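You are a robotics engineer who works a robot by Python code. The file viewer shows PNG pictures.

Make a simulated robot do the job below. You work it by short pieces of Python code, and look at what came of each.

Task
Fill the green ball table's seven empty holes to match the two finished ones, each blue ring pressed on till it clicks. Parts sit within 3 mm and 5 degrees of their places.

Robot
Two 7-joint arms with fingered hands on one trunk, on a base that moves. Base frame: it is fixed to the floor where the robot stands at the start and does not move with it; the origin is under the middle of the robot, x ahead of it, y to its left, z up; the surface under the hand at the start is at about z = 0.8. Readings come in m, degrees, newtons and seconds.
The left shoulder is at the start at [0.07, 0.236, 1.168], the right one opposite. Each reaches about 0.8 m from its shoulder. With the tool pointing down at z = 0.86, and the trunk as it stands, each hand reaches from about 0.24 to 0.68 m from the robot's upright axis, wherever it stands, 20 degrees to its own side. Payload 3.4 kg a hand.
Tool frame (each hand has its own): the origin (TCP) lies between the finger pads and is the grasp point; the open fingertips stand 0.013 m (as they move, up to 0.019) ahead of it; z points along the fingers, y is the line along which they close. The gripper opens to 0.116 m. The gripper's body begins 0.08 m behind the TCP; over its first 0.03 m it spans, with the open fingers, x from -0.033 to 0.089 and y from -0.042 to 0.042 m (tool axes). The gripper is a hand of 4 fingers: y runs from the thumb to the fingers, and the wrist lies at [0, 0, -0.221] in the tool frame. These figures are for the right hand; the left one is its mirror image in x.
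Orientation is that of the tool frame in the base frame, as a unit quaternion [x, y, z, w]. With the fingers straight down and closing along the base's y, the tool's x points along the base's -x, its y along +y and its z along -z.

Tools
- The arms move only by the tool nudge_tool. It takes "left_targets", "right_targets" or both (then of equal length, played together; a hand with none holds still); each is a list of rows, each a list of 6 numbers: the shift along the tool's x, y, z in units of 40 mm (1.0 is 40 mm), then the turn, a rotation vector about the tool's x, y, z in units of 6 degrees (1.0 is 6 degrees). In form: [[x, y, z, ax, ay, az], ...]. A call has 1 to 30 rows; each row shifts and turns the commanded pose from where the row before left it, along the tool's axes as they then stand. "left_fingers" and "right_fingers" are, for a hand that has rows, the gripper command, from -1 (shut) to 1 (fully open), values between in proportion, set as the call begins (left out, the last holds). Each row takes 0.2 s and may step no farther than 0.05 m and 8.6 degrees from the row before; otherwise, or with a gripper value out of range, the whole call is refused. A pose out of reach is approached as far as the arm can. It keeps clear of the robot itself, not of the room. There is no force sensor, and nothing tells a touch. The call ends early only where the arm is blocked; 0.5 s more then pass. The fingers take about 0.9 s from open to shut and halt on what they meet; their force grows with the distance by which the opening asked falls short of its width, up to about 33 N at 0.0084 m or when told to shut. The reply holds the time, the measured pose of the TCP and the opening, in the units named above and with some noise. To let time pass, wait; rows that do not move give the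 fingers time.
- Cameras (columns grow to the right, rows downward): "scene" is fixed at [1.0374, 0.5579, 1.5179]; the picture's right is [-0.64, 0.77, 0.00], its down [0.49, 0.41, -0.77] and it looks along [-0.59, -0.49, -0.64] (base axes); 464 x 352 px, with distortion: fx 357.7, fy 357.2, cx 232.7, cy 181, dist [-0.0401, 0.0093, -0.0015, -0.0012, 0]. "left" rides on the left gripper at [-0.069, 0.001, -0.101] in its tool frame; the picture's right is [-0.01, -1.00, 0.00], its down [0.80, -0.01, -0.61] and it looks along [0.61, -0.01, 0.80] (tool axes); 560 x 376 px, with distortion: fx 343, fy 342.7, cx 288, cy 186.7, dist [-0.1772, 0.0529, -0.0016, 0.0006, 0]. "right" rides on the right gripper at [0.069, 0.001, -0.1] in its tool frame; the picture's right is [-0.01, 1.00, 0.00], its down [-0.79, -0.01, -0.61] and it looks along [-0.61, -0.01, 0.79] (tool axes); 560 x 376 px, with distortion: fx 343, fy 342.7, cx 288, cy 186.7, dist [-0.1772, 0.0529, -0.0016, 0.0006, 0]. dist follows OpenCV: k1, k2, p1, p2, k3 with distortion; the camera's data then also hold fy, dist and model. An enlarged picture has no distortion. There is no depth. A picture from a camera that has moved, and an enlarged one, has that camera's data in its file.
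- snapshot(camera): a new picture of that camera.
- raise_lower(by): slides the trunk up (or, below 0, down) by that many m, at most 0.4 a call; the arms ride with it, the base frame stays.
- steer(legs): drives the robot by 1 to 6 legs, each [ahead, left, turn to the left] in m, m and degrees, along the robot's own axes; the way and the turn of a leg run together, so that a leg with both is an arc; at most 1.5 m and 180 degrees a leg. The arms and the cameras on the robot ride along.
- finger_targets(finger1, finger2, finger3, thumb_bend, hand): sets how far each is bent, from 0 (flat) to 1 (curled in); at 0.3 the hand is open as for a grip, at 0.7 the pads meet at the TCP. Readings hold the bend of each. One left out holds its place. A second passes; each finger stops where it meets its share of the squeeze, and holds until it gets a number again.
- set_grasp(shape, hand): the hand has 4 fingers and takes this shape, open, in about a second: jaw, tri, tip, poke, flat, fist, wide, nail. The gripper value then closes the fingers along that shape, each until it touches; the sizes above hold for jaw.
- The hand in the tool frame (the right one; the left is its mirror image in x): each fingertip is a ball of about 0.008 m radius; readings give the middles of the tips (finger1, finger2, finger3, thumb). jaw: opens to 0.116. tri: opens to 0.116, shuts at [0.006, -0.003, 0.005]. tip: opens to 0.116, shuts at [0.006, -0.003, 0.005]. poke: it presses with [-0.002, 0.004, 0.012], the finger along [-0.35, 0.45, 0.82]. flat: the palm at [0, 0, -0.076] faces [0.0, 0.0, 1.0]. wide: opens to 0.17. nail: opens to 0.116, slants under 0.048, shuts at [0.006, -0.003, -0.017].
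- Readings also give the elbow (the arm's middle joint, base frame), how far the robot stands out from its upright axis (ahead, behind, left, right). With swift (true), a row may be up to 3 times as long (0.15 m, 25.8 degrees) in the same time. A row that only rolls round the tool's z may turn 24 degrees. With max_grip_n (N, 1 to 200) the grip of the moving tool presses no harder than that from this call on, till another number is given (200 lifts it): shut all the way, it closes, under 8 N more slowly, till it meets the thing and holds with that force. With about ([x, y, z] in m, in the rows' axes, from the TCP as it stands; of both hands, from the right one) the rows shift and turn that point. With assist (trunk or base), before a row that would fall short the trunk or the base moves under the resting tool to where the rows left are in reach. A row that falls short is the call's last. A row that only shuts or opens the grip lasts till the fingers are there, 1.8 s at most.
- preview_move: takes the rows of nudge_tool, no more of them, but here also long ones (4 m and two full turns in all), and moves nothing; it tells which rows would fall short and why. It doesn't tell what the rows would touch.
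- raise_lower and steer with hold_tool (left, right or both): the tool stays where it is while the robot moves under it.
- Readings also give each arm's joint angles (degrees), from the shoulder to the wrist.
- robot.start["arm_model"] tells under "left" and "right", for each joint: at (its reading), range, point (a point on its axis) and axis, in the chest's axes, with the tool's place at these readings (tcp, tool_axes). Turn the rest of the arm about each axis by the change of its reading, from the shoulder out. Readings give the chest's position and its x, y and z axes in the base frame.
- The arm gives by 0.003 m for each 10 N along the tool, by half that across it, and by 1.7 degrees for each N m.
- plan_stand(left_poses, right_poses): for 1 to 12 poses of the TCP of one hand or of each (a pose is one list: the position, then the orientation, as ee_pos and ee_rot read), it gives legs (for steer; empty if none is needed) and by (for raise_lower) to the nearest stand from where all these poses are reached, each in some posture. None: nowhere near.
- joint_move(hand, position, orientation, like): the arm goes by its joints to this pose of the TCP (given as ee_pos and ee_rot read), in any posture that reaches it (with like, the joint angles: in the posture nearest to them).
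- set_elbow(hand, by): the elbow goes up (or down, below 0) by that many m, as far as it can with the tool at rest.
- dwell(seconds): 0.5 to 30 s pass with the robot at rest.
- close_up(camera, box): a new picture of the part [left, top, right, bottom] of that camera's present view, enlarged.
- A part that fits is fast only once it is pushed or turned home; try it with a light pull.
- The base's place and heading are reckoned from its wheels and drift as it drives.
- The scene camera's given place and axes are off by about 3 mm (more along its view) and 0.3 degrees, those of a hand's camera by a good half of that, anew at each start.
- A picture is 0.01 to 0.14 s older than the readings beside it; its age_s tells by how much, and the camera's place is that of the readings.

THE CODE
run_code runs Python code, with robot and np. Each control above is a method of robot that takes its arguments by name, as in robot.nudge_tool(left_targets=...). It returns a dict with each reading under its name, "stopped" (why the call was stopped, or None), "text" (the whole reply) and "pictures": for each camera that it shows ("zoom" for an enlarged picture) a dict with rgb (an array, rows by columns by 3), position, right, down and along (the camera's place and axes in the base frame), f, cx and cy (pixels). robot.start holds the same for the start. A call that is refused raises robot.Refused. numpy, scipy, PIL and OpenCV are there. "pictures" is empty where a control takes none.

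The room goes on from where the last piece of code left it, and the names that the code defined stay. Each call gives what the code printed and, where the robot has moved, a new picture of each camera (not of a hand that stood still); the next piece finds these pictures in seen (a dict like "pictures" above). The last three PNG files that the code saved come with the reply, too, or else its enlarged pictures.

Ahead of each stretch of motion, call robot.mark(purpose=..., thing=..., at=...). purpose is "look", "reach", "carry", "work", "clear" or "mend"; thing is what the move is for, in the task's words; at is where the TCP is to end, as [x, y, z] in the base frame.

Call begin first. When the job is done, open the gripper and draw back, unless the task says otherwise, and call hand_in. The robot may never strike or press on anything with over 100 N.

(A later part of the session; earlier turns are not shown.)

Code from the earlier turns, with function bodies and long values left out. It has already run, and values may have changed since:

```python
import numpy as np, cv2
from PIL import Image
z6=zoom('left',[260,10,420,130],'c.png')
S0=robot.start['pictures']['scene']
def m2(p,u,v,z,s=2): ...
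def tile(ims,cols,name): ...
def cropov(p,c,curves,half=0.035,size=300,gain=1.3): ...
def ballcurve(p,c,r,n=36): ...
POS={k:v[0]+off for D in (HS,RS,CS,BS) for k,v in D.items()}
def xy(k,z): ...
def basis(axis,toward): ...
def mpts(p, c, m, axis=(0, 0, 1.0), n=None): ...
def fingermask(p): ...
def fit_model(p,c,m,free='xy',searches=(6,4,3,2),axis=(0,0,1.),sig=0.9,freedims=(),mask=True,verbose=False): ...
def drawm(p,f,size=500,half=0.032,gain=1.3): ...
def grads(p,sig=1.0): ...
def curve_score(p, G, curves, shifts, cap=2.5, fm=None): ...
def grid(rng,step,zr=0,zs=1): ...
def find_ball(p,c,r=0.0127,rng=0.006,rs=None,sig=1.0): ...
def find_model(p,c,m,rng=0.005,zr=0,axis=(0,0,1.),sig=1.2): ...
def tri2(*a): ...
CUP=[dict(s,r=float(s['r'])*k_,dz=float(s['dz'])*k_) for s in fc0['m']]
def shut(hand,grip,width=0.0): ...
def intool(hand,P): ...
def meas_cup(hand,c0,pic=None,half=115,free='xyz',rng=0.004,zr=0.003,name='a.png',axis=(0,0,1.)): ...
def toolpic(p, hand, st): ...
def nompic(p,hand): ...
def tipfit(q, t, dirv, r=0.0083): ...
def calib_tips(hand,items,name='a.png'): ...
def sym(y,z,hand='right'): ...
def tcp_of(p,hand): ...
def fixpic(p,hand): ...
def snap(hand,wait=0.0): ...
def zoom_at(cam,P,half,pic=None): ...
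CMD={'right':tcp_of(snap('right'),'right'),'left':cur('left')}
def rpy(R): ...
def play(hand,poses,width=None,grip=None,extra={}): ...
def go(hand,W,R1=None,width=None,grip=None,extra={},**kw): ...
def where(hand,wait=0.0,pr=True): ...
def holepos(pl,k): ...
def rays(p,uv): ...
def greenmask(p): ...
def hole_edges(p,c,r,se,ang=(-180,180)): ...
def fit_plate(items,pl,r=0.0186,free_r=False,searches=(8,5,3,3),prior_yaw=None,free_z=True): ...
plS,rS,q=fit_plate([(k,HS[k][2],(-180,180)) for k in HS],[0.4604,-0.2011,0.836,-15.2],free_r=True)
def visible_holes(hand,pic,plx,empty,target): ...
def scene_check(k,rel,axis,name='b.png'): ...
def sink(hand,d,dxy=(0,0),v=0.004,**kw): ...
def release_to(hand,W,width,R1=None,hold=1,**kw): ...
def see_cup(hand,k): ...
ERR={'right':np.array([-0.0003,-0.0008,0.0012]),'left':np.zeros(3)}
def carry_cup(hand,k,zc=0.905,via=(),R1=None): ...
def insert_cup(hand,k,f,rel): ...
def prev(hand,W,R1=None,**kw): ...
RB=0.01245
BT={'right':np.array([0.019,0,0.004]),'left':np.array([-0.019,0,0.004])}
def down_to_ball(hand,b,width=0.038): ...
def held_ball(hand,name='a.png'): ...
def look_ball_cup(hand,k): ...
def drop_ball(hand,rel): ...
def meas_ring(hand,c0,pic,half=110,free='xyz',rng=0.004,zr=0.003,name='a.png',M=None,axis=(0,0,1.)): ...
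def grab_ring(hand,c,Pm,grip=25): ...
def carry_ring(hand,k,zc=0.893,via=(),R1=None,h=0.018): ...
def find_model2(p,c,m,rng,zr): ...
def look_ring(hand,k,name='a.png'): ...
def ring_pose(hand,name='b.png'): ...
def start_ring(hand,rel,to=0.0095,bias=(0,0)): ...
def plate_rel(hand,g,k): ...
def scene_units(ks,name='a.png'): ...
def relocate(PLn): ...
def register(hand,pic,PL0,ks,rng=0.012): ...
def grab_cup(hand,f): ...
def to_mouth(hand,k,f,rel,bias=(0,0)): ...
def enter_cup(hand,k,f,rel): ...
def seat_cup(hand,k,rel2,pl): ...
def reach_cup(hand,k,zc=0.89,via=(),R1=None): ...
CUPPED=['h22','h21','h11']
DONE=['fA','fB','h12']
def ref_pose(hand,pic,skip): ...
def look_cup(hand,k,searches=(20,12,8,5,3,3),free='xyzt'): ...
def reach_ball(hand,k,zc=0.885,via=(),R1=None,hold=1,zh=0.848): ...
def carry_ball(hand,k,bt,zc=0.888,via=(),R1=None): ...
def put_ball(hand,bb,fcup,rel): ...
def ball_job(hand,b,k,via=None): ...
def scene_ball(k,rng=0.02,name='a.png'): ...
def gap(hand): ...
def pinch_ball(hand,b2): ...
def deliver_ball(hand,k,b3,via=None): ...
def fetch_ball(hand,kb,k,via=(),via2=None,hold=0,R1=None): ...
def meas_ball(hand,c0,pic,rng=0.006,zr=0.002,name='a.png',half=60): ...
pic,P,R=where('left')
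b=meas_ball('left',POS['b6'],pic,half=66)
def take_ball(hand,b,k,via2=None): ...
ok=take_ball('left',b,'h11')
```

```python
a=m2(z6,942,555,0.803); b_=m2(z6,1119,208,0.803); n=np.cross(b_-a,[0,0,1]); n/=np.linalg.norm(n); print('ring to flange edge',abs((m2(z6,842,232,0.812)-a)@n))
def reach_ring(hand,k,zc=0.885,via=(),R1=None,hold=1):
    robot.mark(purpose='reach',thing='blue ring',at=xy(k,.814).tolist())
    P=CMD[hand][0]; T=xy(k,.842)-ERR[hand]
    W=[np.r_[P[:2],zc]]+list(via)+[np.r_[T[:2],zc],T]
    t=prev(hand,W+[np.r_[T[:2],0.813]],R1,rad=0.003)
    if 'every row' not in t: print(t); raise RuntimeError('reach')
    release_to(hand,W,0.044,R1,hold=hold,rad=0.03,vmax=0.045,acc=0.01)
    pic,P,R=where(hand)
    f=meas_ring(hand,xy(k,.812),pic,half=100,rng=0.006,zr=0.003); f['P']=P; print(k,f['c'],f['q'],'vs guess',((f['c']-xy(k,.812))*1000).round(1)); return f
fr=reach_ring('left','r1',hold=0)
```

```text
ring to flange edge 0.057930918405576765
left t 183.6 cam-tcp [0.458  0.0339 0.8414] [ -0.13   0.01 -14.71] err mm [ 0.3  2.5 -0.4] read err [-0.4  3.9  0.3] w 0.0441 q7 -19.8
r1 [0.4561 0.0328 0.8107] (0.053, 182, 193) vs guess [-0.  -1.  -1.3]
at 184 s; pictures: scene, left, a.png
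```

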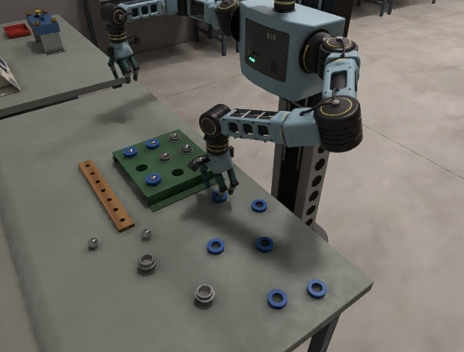

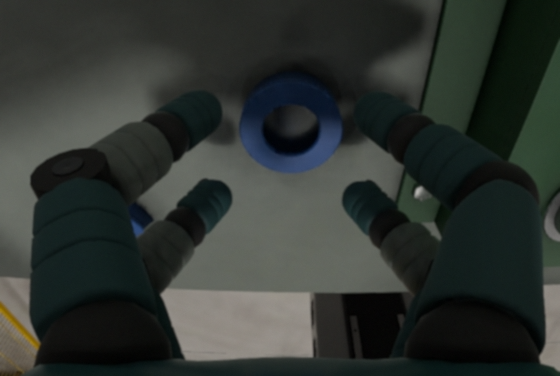

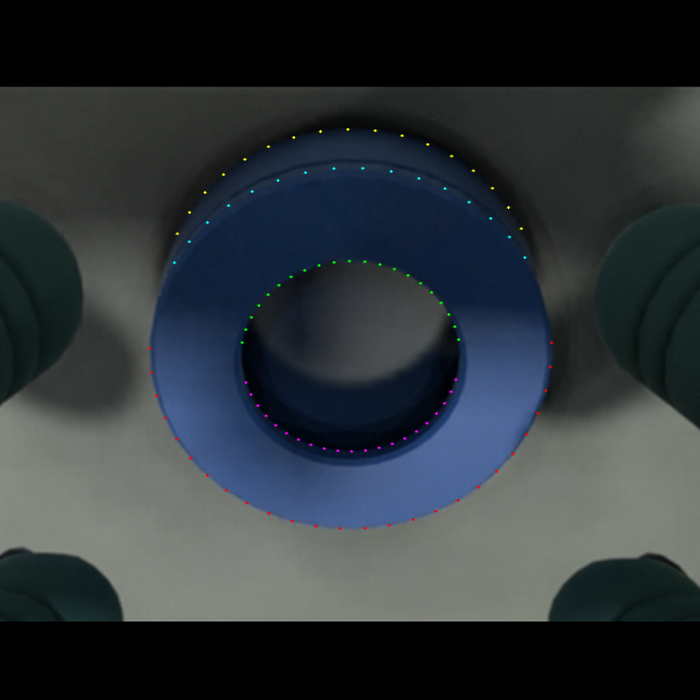

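```python
ERR['left']=np.array([-0.0012,0.0025,0.0])
ok=grab_ring('left',fr['c'],fr['P'],grip=24)
if ok:
    carry_ring('left','h22',zc=0.893)
    g,fcup,rel=look_ring('left','h22')
```

```text
left t 186.5 cam-tcp [0.4551 0.0333 0.8123] [ -0.08   0.08 -14.76] err mm [-0.7  3.1 -1. ] read err [-0.8  4.1  0.4] w 0.0249 q7 -19.2
held: tool [-1.  -0.3  0.4] tilt [-0.7  -0.39] (0.054, 144, 145) [[-0.0196, 0.0189, 0.0033], [0.0185, 0.0159, 0.0031], [0.0184, -0.0183, 0.0043], [-0.0203, -0.0143, 0.0012]]
left t 191.4 cam-tcp [ 0.3581 -0.256   0.8676] [ -0.22   0.02 -14.77] err mm [-2.7  1.5 -1.2] read err [-2.5  3.3  1. ] w 0.0237 q7 -3.2
ring tool [-0.9 -0.5  0.7] tilt [-0.56  0.17] (0.054, 89, 89) | cup vs plate [-2.5 -1.1  0.2] (0.078, 146, 174)
ring-cup mm [ 0.85 -0.07 16.6 ]
at 191 s; pictures: scene, left, b.png, a.png
```

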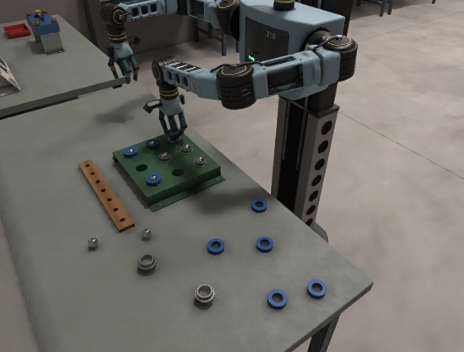

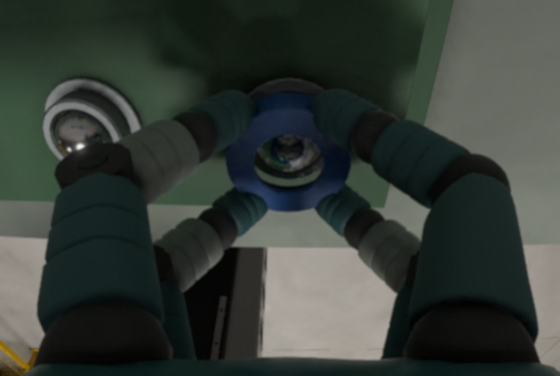

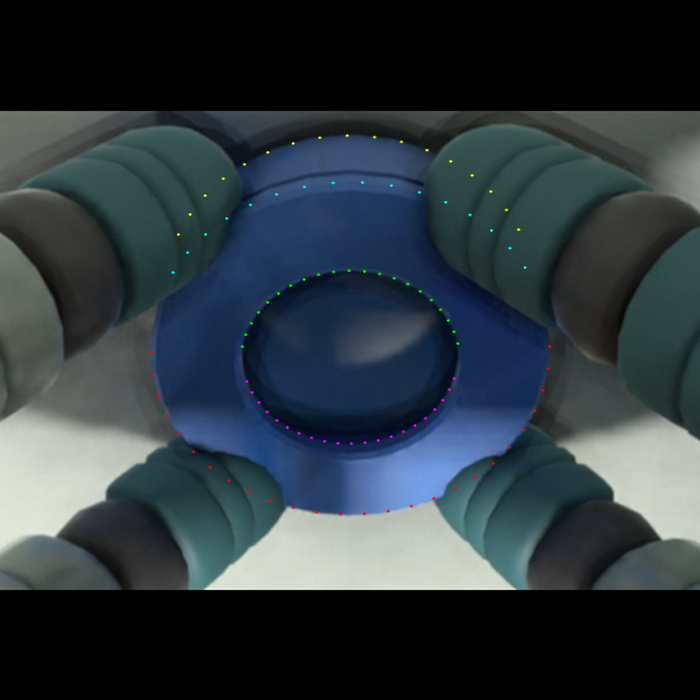

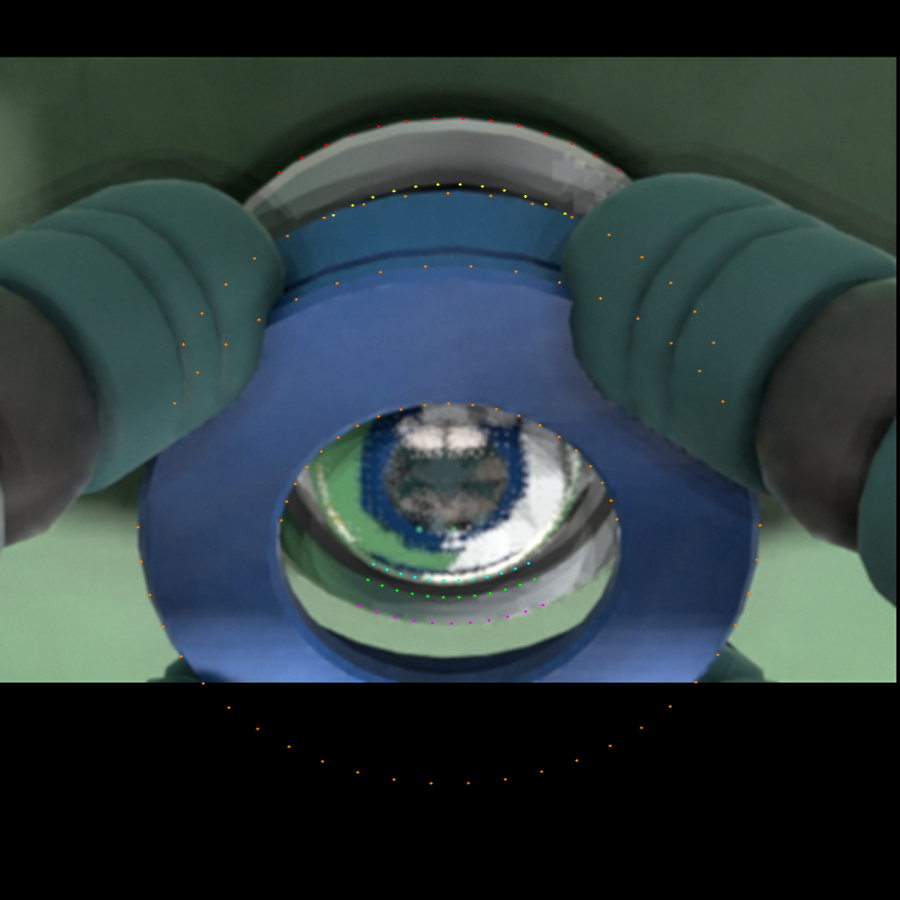

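```python
FL=[dict(CUP[5],ang=(-30,30),n=240)]
def flange_gap(hand,g):
    # how far below the ring's top the cup's top is, from the flange edge, if both share an axis
    R=CMD[hand][1]; sx=0.02 if hand=='right' else -0.02
    p=zoom_at(hand,g['c']+R@[sx,0,0.012],55,g['pic']); G=grads(p,1.2); fm=fingermask(p)
    zs=np.arange(0.001,0.012,0.0001); c=g['c']
    s=curve_score(p,G,[(a,b,g['axis']) for a,b in mpts(p,c,FL,g['axis'])],-zs[:,None]*g['axis'][None],12,fm)
    im=cropov(p,g['c']+R@[sx,0,0.010],[],0.016,450,2.0)
    return zs[s.argmax()],im
def ring_home(hand,k,rel,cupz,bias=(0,0),press=0.0075):
    zc0=CMD[hand][0][2]-rel[2]      # commanded TCP height at which ring top = cup top
    start_ring(hand,rel,to=0.0085,bias=bias)
    g=ring_pose(hand,None); h=g['c'][2]-cupz; print('started: ring over cup',round(h*1000,1))
    if h>0.0112 or np.linalg.norm(g['axis'][:2])>0.035: print('NOT ENTERED'); return None
    return press_pull(hand,k,zc0,cupz,press)
def press_pull(hand,k,zc0,cupz,press=0.0075):
    robot.mark(purpose='work',thing='blue ring',at=[CMD[hand][0][0],CMD[hand][0][1],zc0+0.004])
    sink(hand,CMD[hand][0][2]-(zc0+0.0042-press),v=0.004)
    g1=ring_pose(hand,None); d1,i1=flange_gap(hand,g1); h1=g1['c'][2]-cupz; print('pressed: ring over cup',round(h1*1000,1),'flange gap',round(d1*1000,1))
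    if h1>0.0068 or np.linalg.norm(g1['axis'][:2])>0.035: print('NOT HOME'); Image.fromarray(i1).save('a.png'); return None
    sink(hand,-(press+0.0042),v=0.005)
    g2=ring_pose(hand,None); d2,i2=flange_gap(hand,g2); h2=g2['c'][2]-cupz; print('pulled: ring over cup',round(h2*1000,1),'flange gap',round(d2*1000,1))
    tile([i1,i2,cropov(g1['p'],g1['c'],[],.028,450,1.6),cropov(g2['p'],g2['c'],[],.028,450,1.6)],2,'a.png')
    c0=holepos(plS,k)+[0,0,.01]; p=zoom_at('scene',c0,38,S0); Image.fromarray(cropov(p,c0,[],.035,600,2.0)).save('c.png')
    return dict(rise=h2-h1,d1=d1,d2=d2,zc0=zc0)
res=ring_home('left','h22',rel,fcup['c'][2],bias=(0.0002,0)); print(res)
```

```text
left t 192.9 cam-tcp [ 0.3595 -0.2537  0.8604] [ -0.06   0.11 -14.73] err mm [-0.6  3.8 -0.3] read err [-0.5  4.5  1.3] w 0.0236 q7 -3.3
ring tool [-1.  -0.6  0.6] tilt [-0.32 -0.11] (0.048, 87, 88) [[-0.0183, 0.0179, 0.0044], [0.0185, 0.0159, 0.0031], [0.0184, -0.0183, 0.0043], [-0.0199, -0.0149, 0.0025]]
started: ring over cup 9.5
left t 194.6 cam-tcp [ 0.3588 -0.2557  0.8546] [ -0.23  -0.09 -14.6 ] err mm [-1.3  1.8  5.7] read err [-0.9  2.9  7.2] w 0.0243 q7 -3.4
ring tool [-1.2 -0.7  0. ] tilt [0.16 0.07] (0.068, 84, 92) [[-0.0183, 0.0179, 0.0044], [0.0185, 0.0159, 0.0031], [0.0186, -0.018, 0.003], [-0.0197, -0.0165, 0.003]]
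pressed: ring over cup 4.3 flange gap 2.2
left t 196.1 cam-tcp [ 0.3593 -0.2541  0.8591] [ -0.06   0.06 -14.75] err mm [-0.9  3.4 -1.5] read err [-0.1  4.1  0.5] w 0.0241 q7 -3.4
ring tool [-1.  -0.5  0.4] tilt [0.66 0.18] (0.069, 78, 84) [[-0.0183, 0.0179, 0.0044], [0.0185, 0.0159, 0.0031], [0.0186, -0.018, 0.003], [-0.0197, -0.0165, 0.003]]
pulled: ring over cup 8.4 flange gap 2.2
{'rise': np.float64(0.004076267090072472), 'd1': np.float64(0.0022000000000000006), 'd2': np.float64(0.0022000000000000006), 'zc0': np.float64(0.8522170913335281)}
at 196 s; pictures: scene, left, a.png, c.png
```

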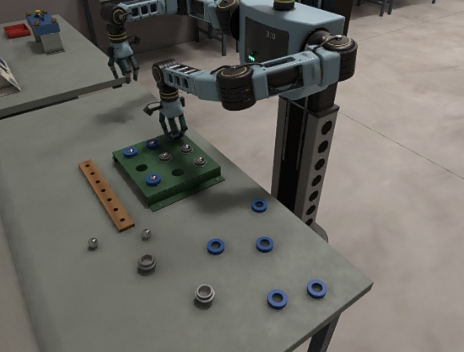

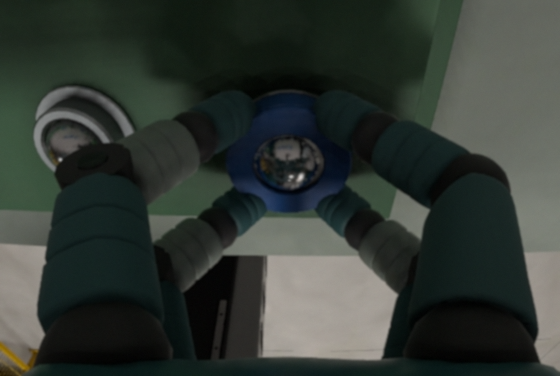

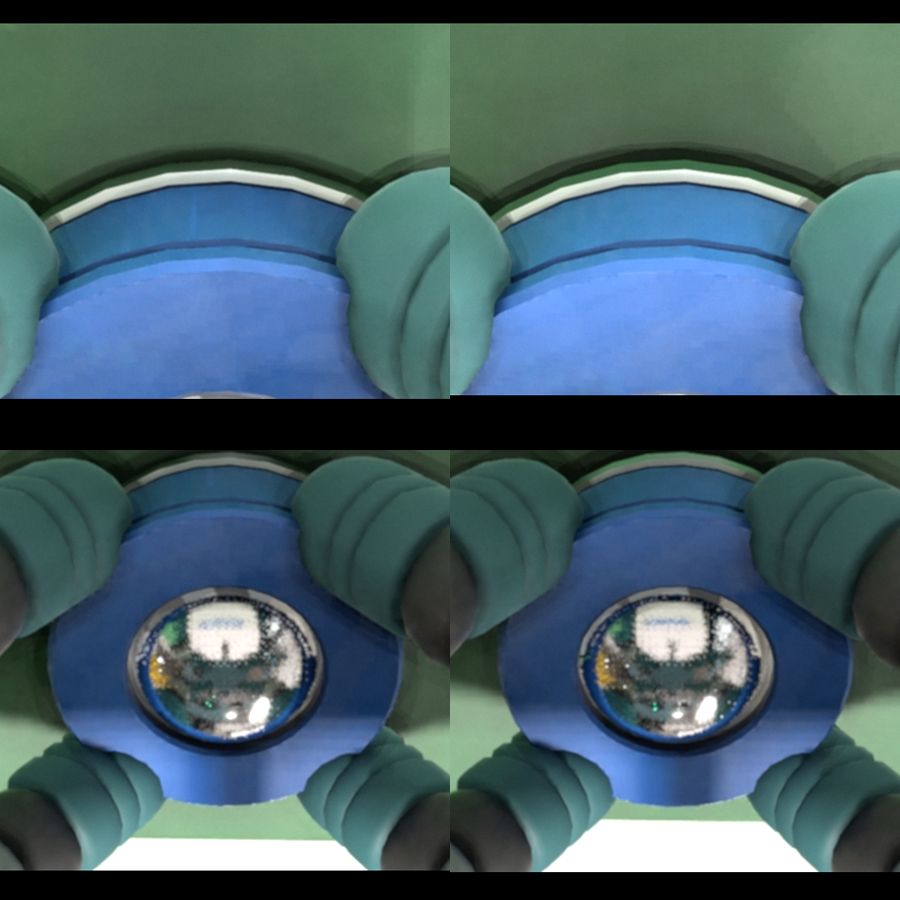

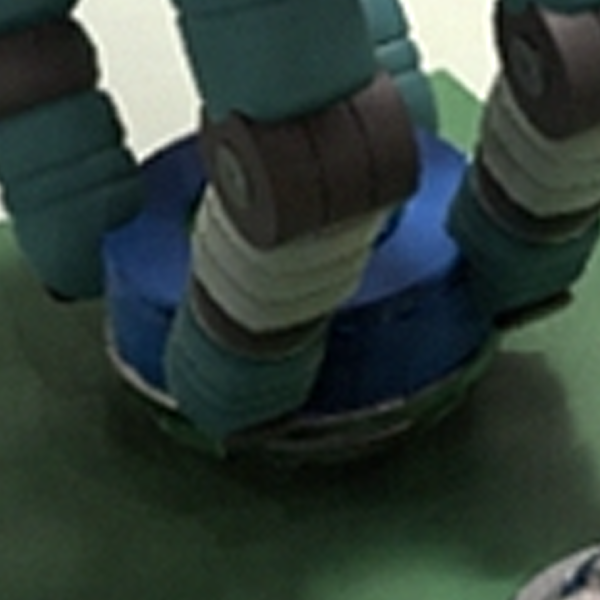

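```python
def set_down(hand,k,res,cupz):
    sink(hand,CMD[hand][0][2]-(res['zc0']+0.0042-0.0012),v=0.003)
    g=ring_pose(hand,None); h=g['c'][2]-cupz; print('set down: ring over cup',round(h*1000,1))
    if h<0.0062:
        CUPPED.remove(k); DONE.append(k); return True
    return False
ok=set_down('left','h22',res,fcup['c'][2])
if ok:
    fr=reach_ring('left','r2',via=[[0.42,0.02,0.885]])
    scene_units(['fA','h12','h22'],'c.png')
```

```text
left t 197.6 cam-tcp [ 0.3595 -0.2549  0.8551] [ -0.09   0.11 -14.78] err mm [-0.6  2.5 -0.1] read err [-1.   2.6  1.8] w 0.0241 q7 -3.5
ring tool [-1.1 -0.6  0.3] tilt [ 0.5  -0.23] (0.068, 86, 92) [[-0.0183, 0.0179, 0.0044], [0.0185, 0.0159, 0.0031], [0.0186, -0.018, 0.003], [-0.0197, -0.0165, 0.003]]
set down: ring over cup 4.5
left t 202.5 cam-tcp [0.4162 0.1497 0.8429] [ -0.1    0.12 -14.68] err mm [-0.2  3.4  0.9] read err [-0.7  2.3  2.3] w 0.0452 q7 -29.7
r2 [0.4143 0.1489 0.8116] (0.054, 180, 194) vs guess [-1.   0.1 -0.4]
fA apparent height mm 16.97 across 0.04 (0.167, 86, 127)
h12 apparent height mm 17.37 across 0.46 (0.17, 97, 127)
h22 apparent height mm 17.0 across -0.3 (0.147, 92, 127)
at 203 s; pictures: scene, left, a.png, c.png
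```

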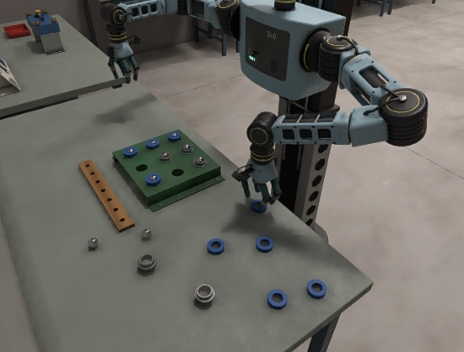

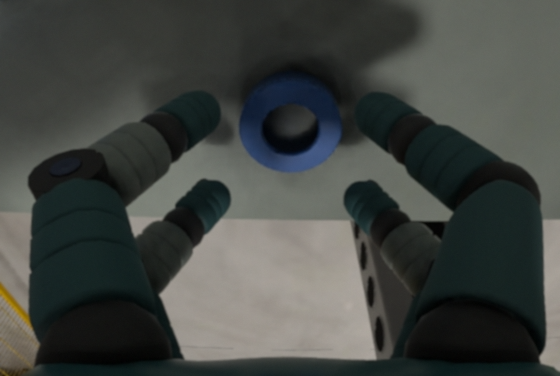

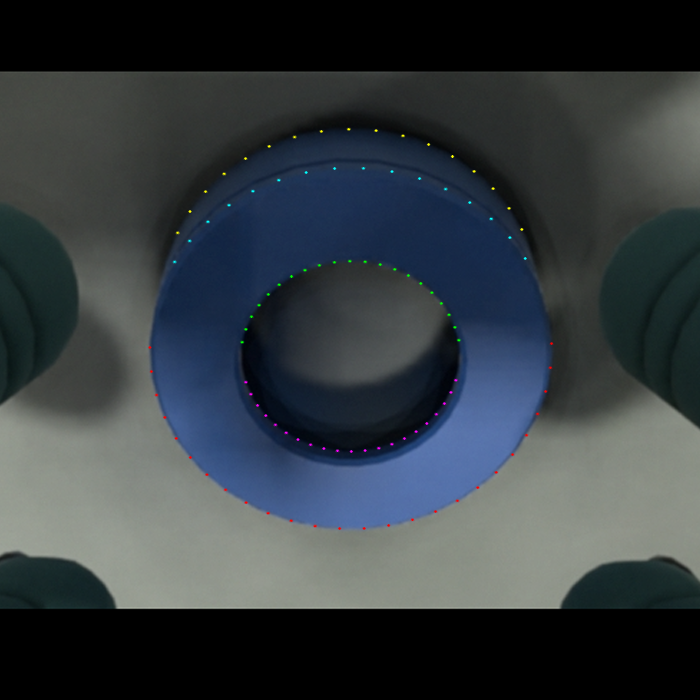

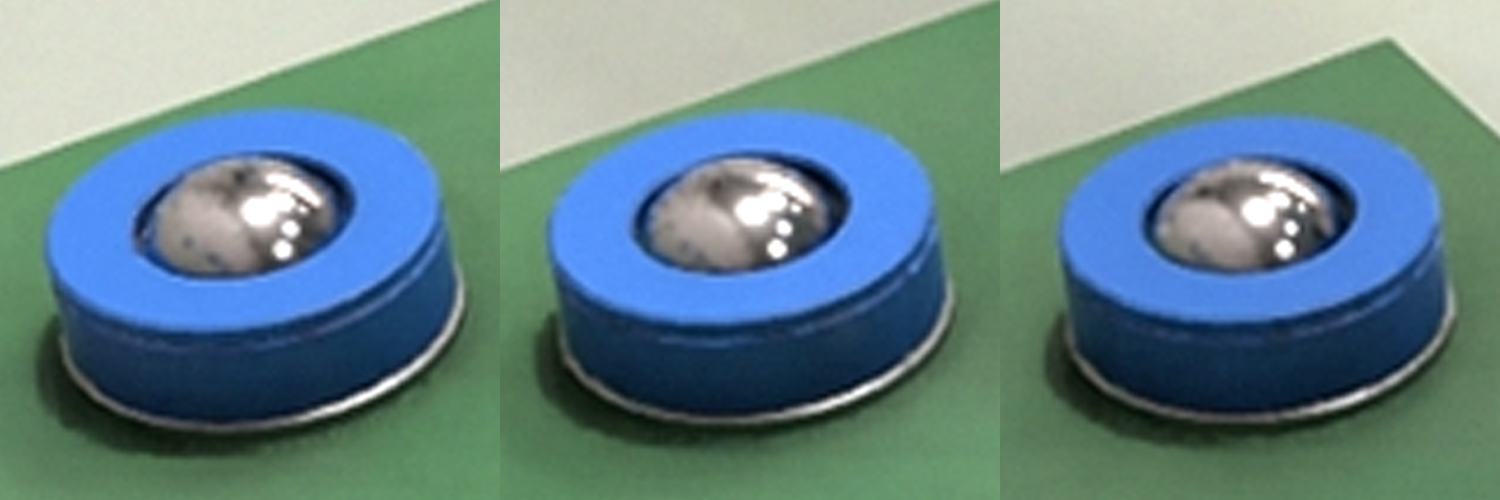

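```python
def press_pull(hand,k,zc0,cupz,press=0.0075):
    robot.mark(purpose='work',thing='blue ring',at=[CMD[hand][0][0],CMD[hand][0][1],zc0+0.004])
    sink(hand,CMD[hand][0][2]-(zc0+0.0042-press),v=0.004)
    g1=ring_pose(hand,None); d1,i1=flange_gap(hand,g1); h1=g1['c'][2]-cupz; print('pressed: ring over cup',round(h1*1000,1),'flange gap',round(d1*1000,1))
    if h1>0.0068 or np.linalg.norm(g1['axis'][:2])>0.035: print('NOT HOME'); Image.fromarray(i1).save('a.png'); return None
    sink(hand,-(press+0.0034),v=0.005)
    g2=ring_pose(hand,None); d2,i2=flange_gap(hand,g2); h2=g2['c'][2]-cupz; print('pulled: ring over cup',round(h2*1000,1),'flange gap',round(d2*1000,1))
    tile([i1,i2,cropov(g1['p'],g1['c'],[],.028,450,1.6),cropov(g2['p'],g2['c'],[],.028,450,1.6)],2,'a.png')
    c0=holepos(plS,k)+[0,0,.01]; p=zoom_at('scene',c0,38,S0); Image.fromarray(cropov(p,c0,[],.035,600,2.0)).save('c.png')
    return dict(rise=h2-h1,d1=d1,d2=d2,zc0=zc0)
def ring_job(hand,fr,k,via=(),grip=20):
    if fr['q'][1]<140: print('check ring'); return None
    if not grab_ring(hand,fr['c'],fr['P'],grip=grip): print('check grasp'); return None
    carry_ring(hand,k,zc=0.893,via=via)
    return look_ring(hand,k)
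ERR['left']=np.array([-0.001,0.0026,-0.0003])
out=ring_job('left',fr,'h21')
if out: g,fcup,rel=out
```

```text
left t 205.6 cam-tcp [0.415  0.1495 0.8122] [ -0.11   0.1  -14.69] err mm [ 0.4  4.  -0.6] read err [-1.2  4.2  0.3] w 0.0274 q7 -28.4
held: tool [-0.8 -0.2  0.4] tilt [-0.65  0.16] (0.042, 148, 150) [[-0.0187, 0.0184, 0.0037], [0.0191, 0.018, 0.0037], [0.0188, -0.0194, 0.0042], [-0.019, -0.0189, 0.0023]]
left t 210.2 cam-tcp [ 0.3806 -0.1718  0.8686] [ -0.15   0.12 -14.82] err mm [-2.4  4.  -0.4] read err [-1.4  4.8  0.9] w 0.027 q7 -0.5
ring tool [-0.6 -0.2  0.9] tilt [0.07 0.78] (0.059, 90, 91) | cup vs plate [-0.9  0.7 -0.2] (0.077, 144, 154)
ring-cup mm [-0.72  0.77 17.86]
at 210 s; pictures: scene, left, b.png, a.png
```

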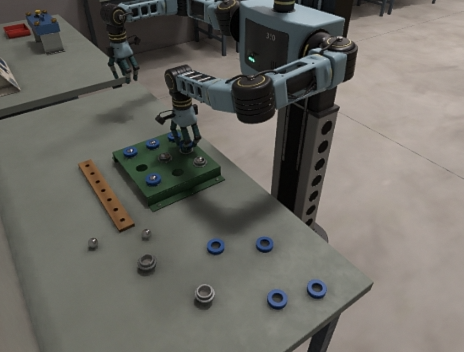

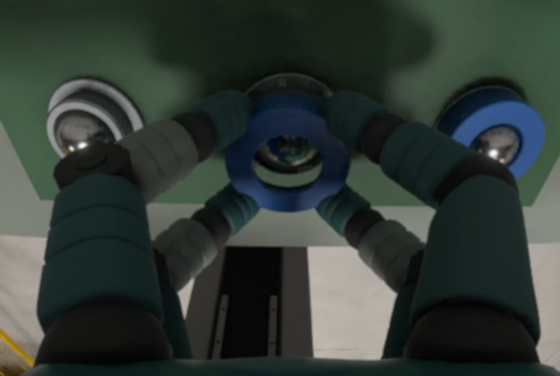

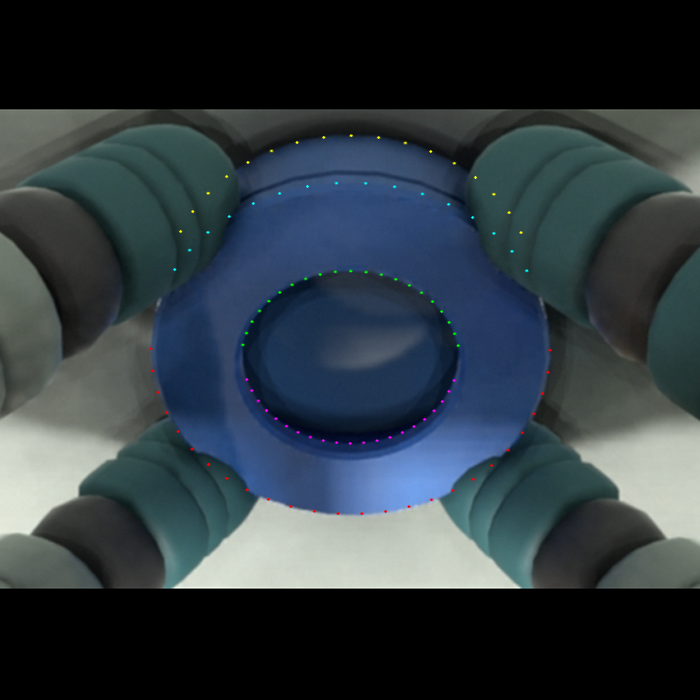

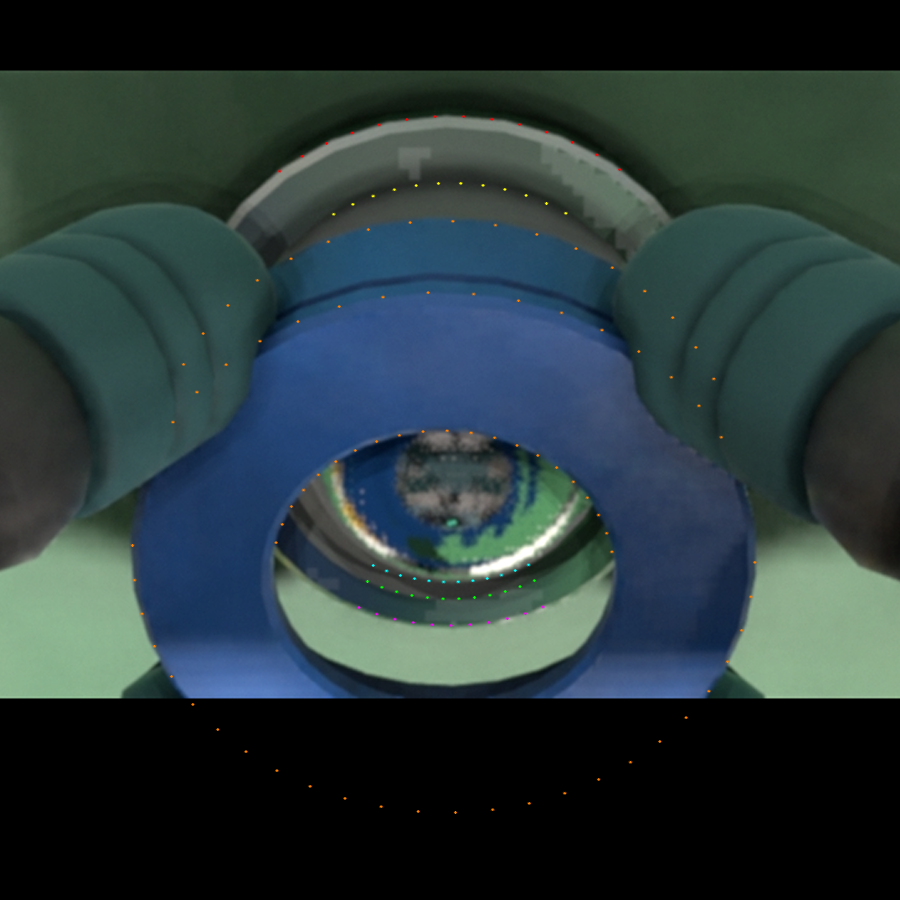

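```python
res=ring_home('left','h21',rel,fcup['c'][2]); print(res)
```

```text
left t 211.3 cam-tcp [ 0.3834 -0.173   0.8603] [ -0.1    0.15 -14.7 ] err mm [-0.3  3.5  0.6] read err [-0.3  4.3  1.5] w 0.0266 q7 -0.9
ring tool [-0.8 -0.3  0.6] tilt [0.17 0.05] (0.074, 84, 89) [[-0.0187, 0.0184, 0.0037], [0.0191, 0.018, 0.0037], [0.0194, -0.0178, 0.0036], [-0.019, -0.0189, 0.0023]]
started: ring over cup 9.7
left t 212.5 cam-tcp [ 0.3824 -0.1744  0.8533] [ -0.21  -0.08 -14.68] err mm [-1.2  2.1  5.4] read err [-1.7  4.   7. ] w 0.0264 q7 -1.0
ring tool [-1.3 -0.3 -0.3] tilt [ 0.62 -0.39] (0.095, 83, 89) [[-0.0187, 0.0184, 0.0037], [0.0191, 0.018, 0.0037], [0.0194, -0.0178, 0.0036], [-0.019, -0.0189, 0.0023]]
pressed: ring over cup 3.7 flange gap 1.9
left t 213.9 cam-tcp [ 0.3831 -0.1722  0.8593] [ -0.11   0.16 -14.74] err mm [-0.6  4.3  0.5] read err [-1.6  3.4  1. ] w 0.0264 q7 -0.8
ring tool [-1.4 -0.4  0.2] tilt [ 0.93 -0.79] (0.103, 81, 90) [[-0.0187, 0.0184, 0.0037], [0.0191, 0.018, 0.0037], [0.0194, -0.0178, 0.0036], [-0.019, -0.0189, 0.0023]]
pulled: ring over cup 9.2 flange gap 1.7
{'rise': np.float64(0.0054898026883015705), 'd1': np.float64(0.0019000000000000004), 'd2': np.float64(0.0017000000000000003), 'zc0': np.float64(0.8512227559801158)}
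at 214 s; pictures: scene, left, a.png, c.png
```

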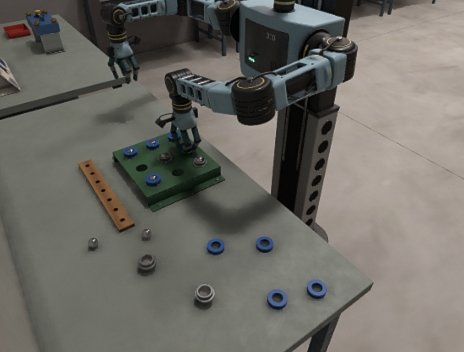

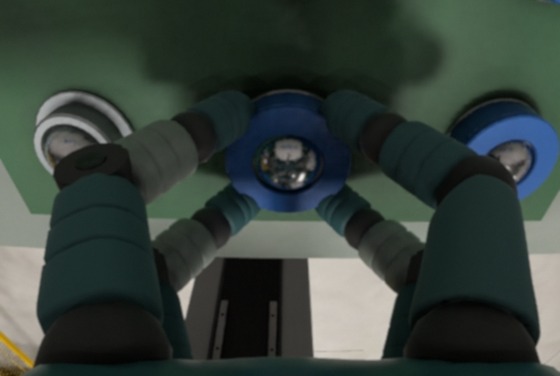

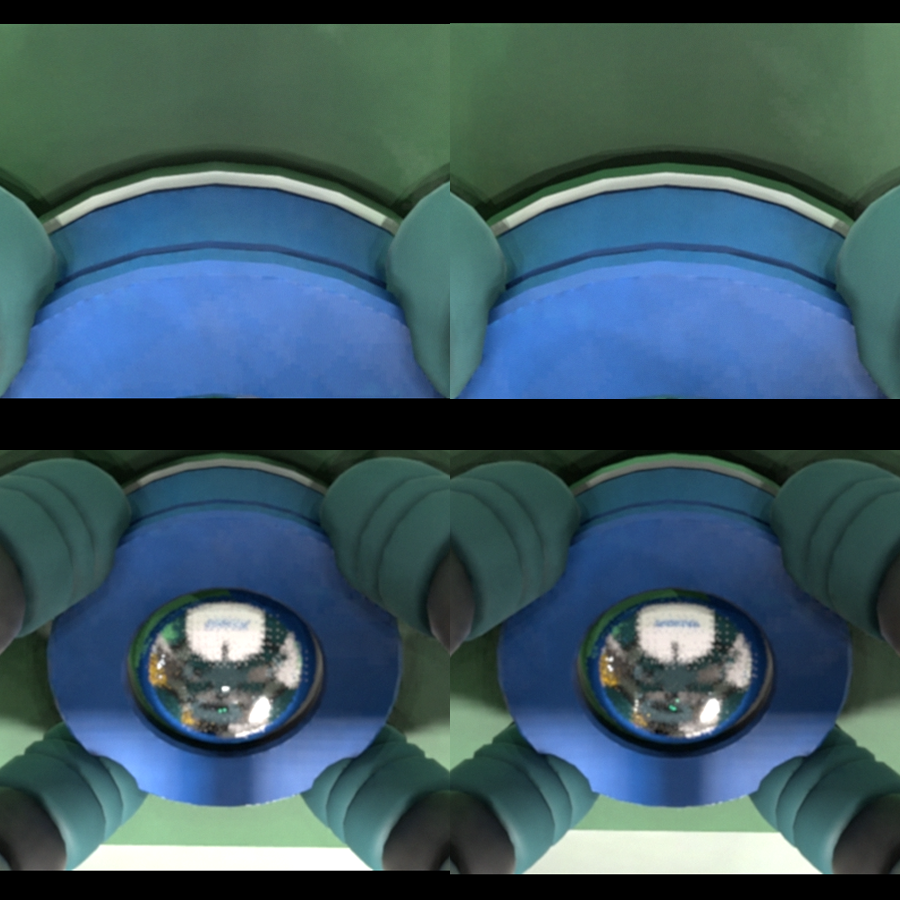

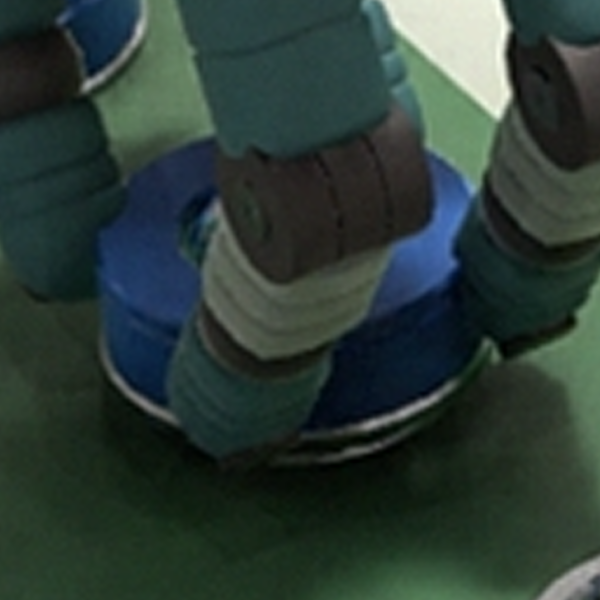

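```python
res['zc0']-=0.0005
ok=set_down('left','h21',res,fcup['c'][2]); out=None
if ok:
    fr=reach_ring('left','r4')
    scene_units(['fB','h22','h21'],'c.png')
    out=ring_job('left',fr,'h11')
    if out: g,fcup,rel=out
```

```text
left t 215.2 cam-tcp [ 0.3839 -0.1717  0.8547] [ -0.16   0.17 -14.73] err mm [0.2 4.8 1. ] read err [-1.2  4.1  2.9] w 0.0264 q7 -0.8
ring tool [-1.3 -0.4 -0. ] tilt [ 0.33 -0.87] (0.071, 81, 95) [[-0.0187, 0.0184, 0.0037], [0.0191, 0.018, 0.0037], [0.0194, -0.0178, 0.0036], [-0.019, -0.0189, 0.0023]]
set down: ring over cup 4.8
left t 220.4 cam-tcp [0.5206 0.2451 0.8433] [ -0.11   0.08 -14.79] err mm [-1.4  3.5  1. ] read err [-1.9  3.6  0.5] w 0.0441 q7 -58.6
r4 [0.5215 0.2433 0.8133] (0.044, 184, 193) vs guess [ 0.4 -0.9  1.3]
fB apparent height mm 16.74 across 0.05 (0.139, 96, 127)
h22 apparent height mm 17.01 across -0.3 (0.143, 96, 127)
h21 apparent height mm 16.64 across 0.49 (0.152, 92, 127)
left t 223.4 cam-tcp [0.52   0.2436 0.816 ] [ -0.1    0.05 -14.78] err mm [-2.9  3.8  1.4] read err [-3.4  4.9  2.1] w 0.0254 q7 -58.0
held: tool [-0.2 -0.   2.6] tilt [-0.81  0.66] (0.061, 144, 147) [[-0.0183, 0.0174, 0.0043], [0.0189, 0.0192, 0.0038], [0.0194, -0.019, 0.0041], [-0.0202, -0.0171, 0.003]]
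left t 229.0 cam-tcp [ 0.4578 -0.193   0.871 ] [ -0.12   0.11 -14.79] err mm [-2.9  4.  -0.2] read err [-1.4  4.1 -0.1] w 0.0247 q7 -16.3
ring tool [ 0.1 -0.1  3.1] tilt [0.41 0.28] (0.027, 81, 83) | cup vs plate [-2.2  0.1  1.6] (0.06, 115, 139)
ring-cup mm [-0.1   1.32 16.18]
at 229 s; pictures: scene, left, c.png, b.png, a.png
```

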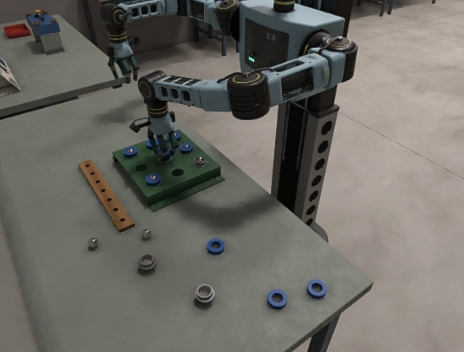

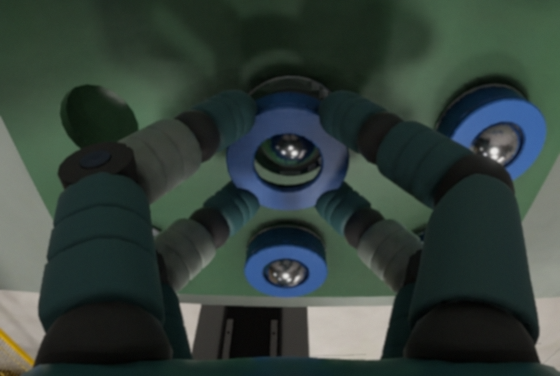

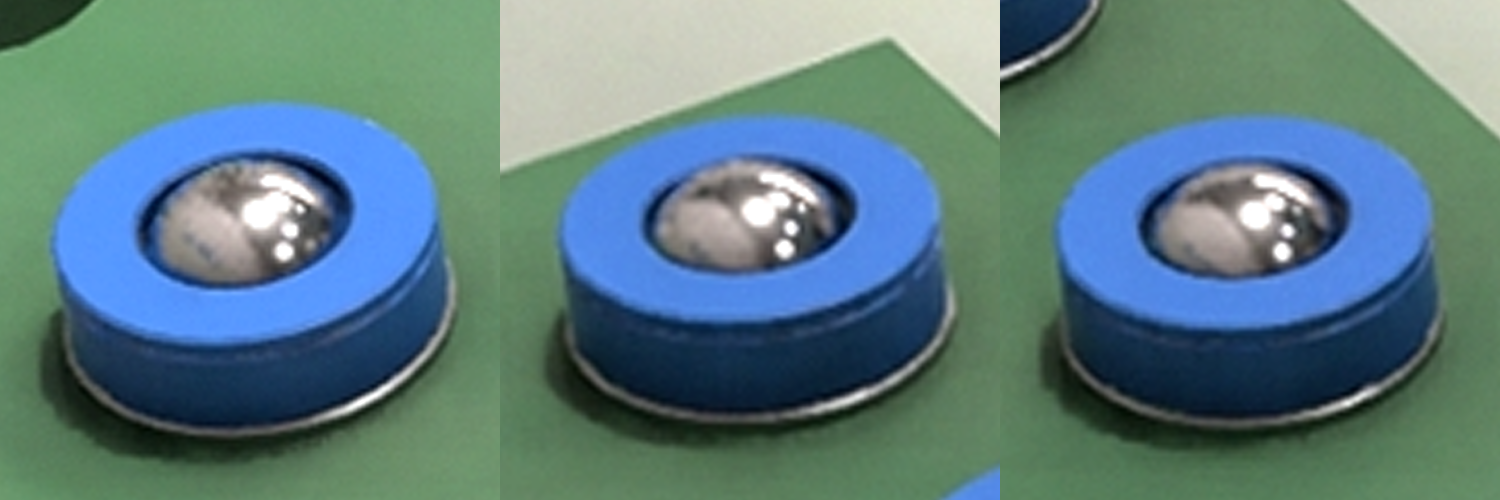

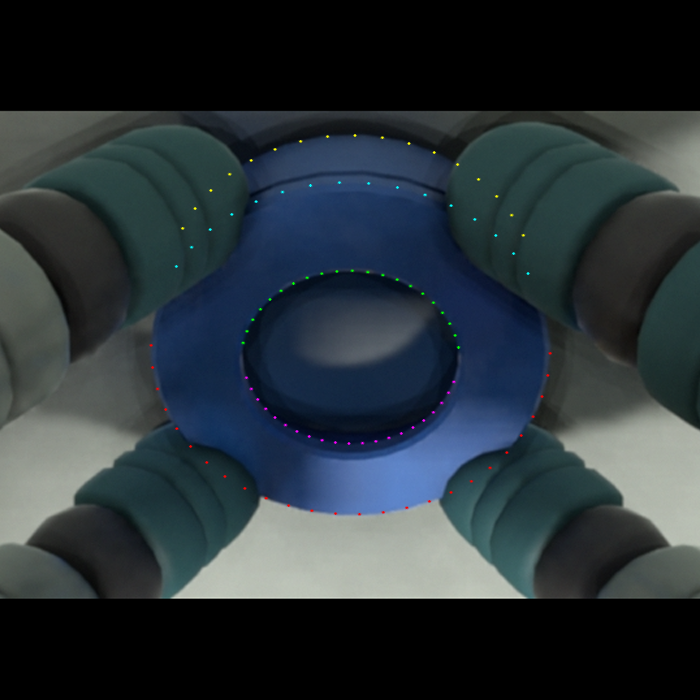

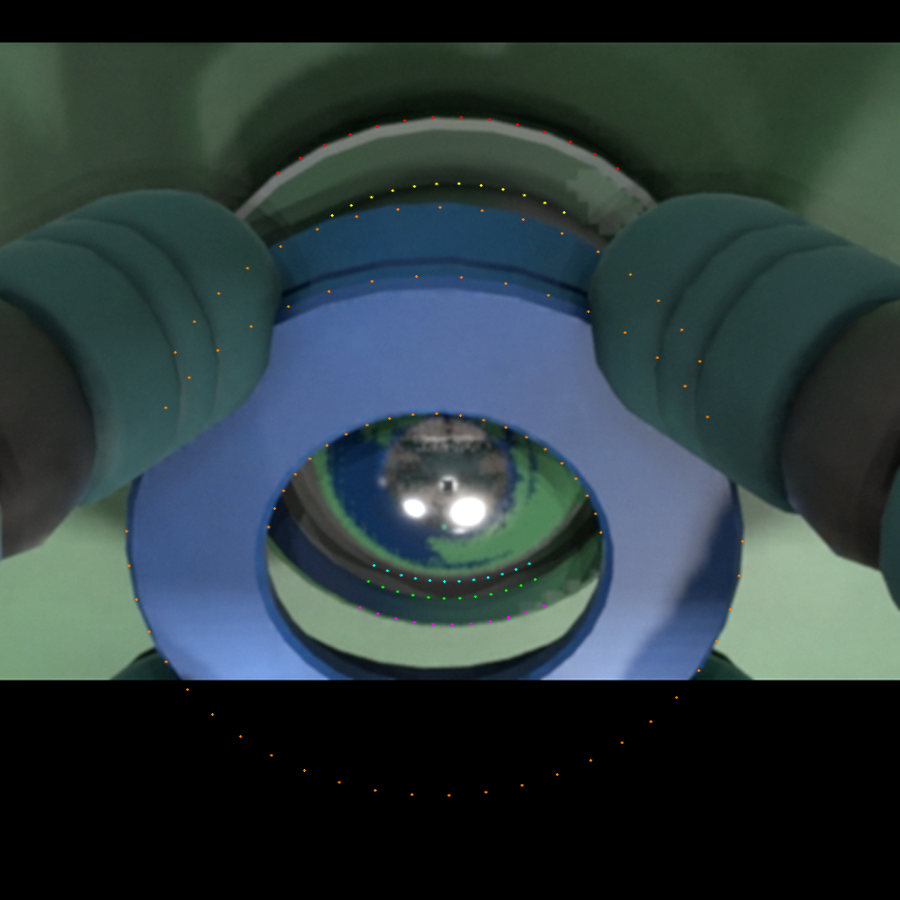

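```python
res=ring_home('left','h11',rel,fcup['c'][2],press=0.008); print(res)
```

```text
left t 230.5 cam-tcp [ 0.4582 -0.1947  0.8643] [ -0.04   0.01 -14.85] err mm [-2.6  3.6  0.7] read err [-1.2  4.6  1.2] w 0.0247 q7 -16.5
ring tool [ 0.1 -0.1  3. ] tilt [ 0.09 -0.02] (0.033, 88, 88) [[-0.0183, 0.0174, 0.0043], [0.0186, 0.0178, 0.0042], [0.0183, -0.0182, 0.0034], [-0.0185, -0.0178, 0.0026]]
started: ring over cup 9.6
left t 232.2 cam-tcp [ 0.4593 -0.1946  0.8556] [ -0.25   0.08 -14.74] err mm [-1.6  3.7  4.3] read err [-1.9  4.2  4.7] w 0.0252 q7 -17.0
ring tool [-0.3 -0.3  1.5] tilt [-0.24  0.18] (0.038, 82, 82) [[-0.0183, 0.0174, 0.0043], [0.0193, 0.0179, 0.0028], [0.0183, -0.0182, 0.0034], [-0.0185, -0.0178, 0.0026]]
pressed: ring over cup 2.4 flange gap 2.5
left t 233.7 cam-tcp [ 0.46   -0.1941  0.8625] [ -0.1    0.05 -14.72] err mm [-0.8  4.3 -0.2] read err [-1.2  5.2  0.4] w 0.0252 q7 -16.5
ring tool [-0.1 -0.2  2.7] tilt [ 0.13 -0.17] (0.039, 75, 77) [[-0.0183, 0.0174, 0.0043], [0.0193, 0.0179, 0.0028], [0.0183, -0.0182, 0.0034], [-0.0185, -0.0178, 0.0026]]
pulled: ring over cup 8.0 flange gap 2.8
{'rise': np.float64(0.005567160562609197), 'd1': np.float64(0.0025000000000000005), 'd2': np.float64(0.002800000000000001), 'zc0': np.float64(0.8550929767756327)}
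at 234 s; pictures: scene, left, a.png, c.png
```

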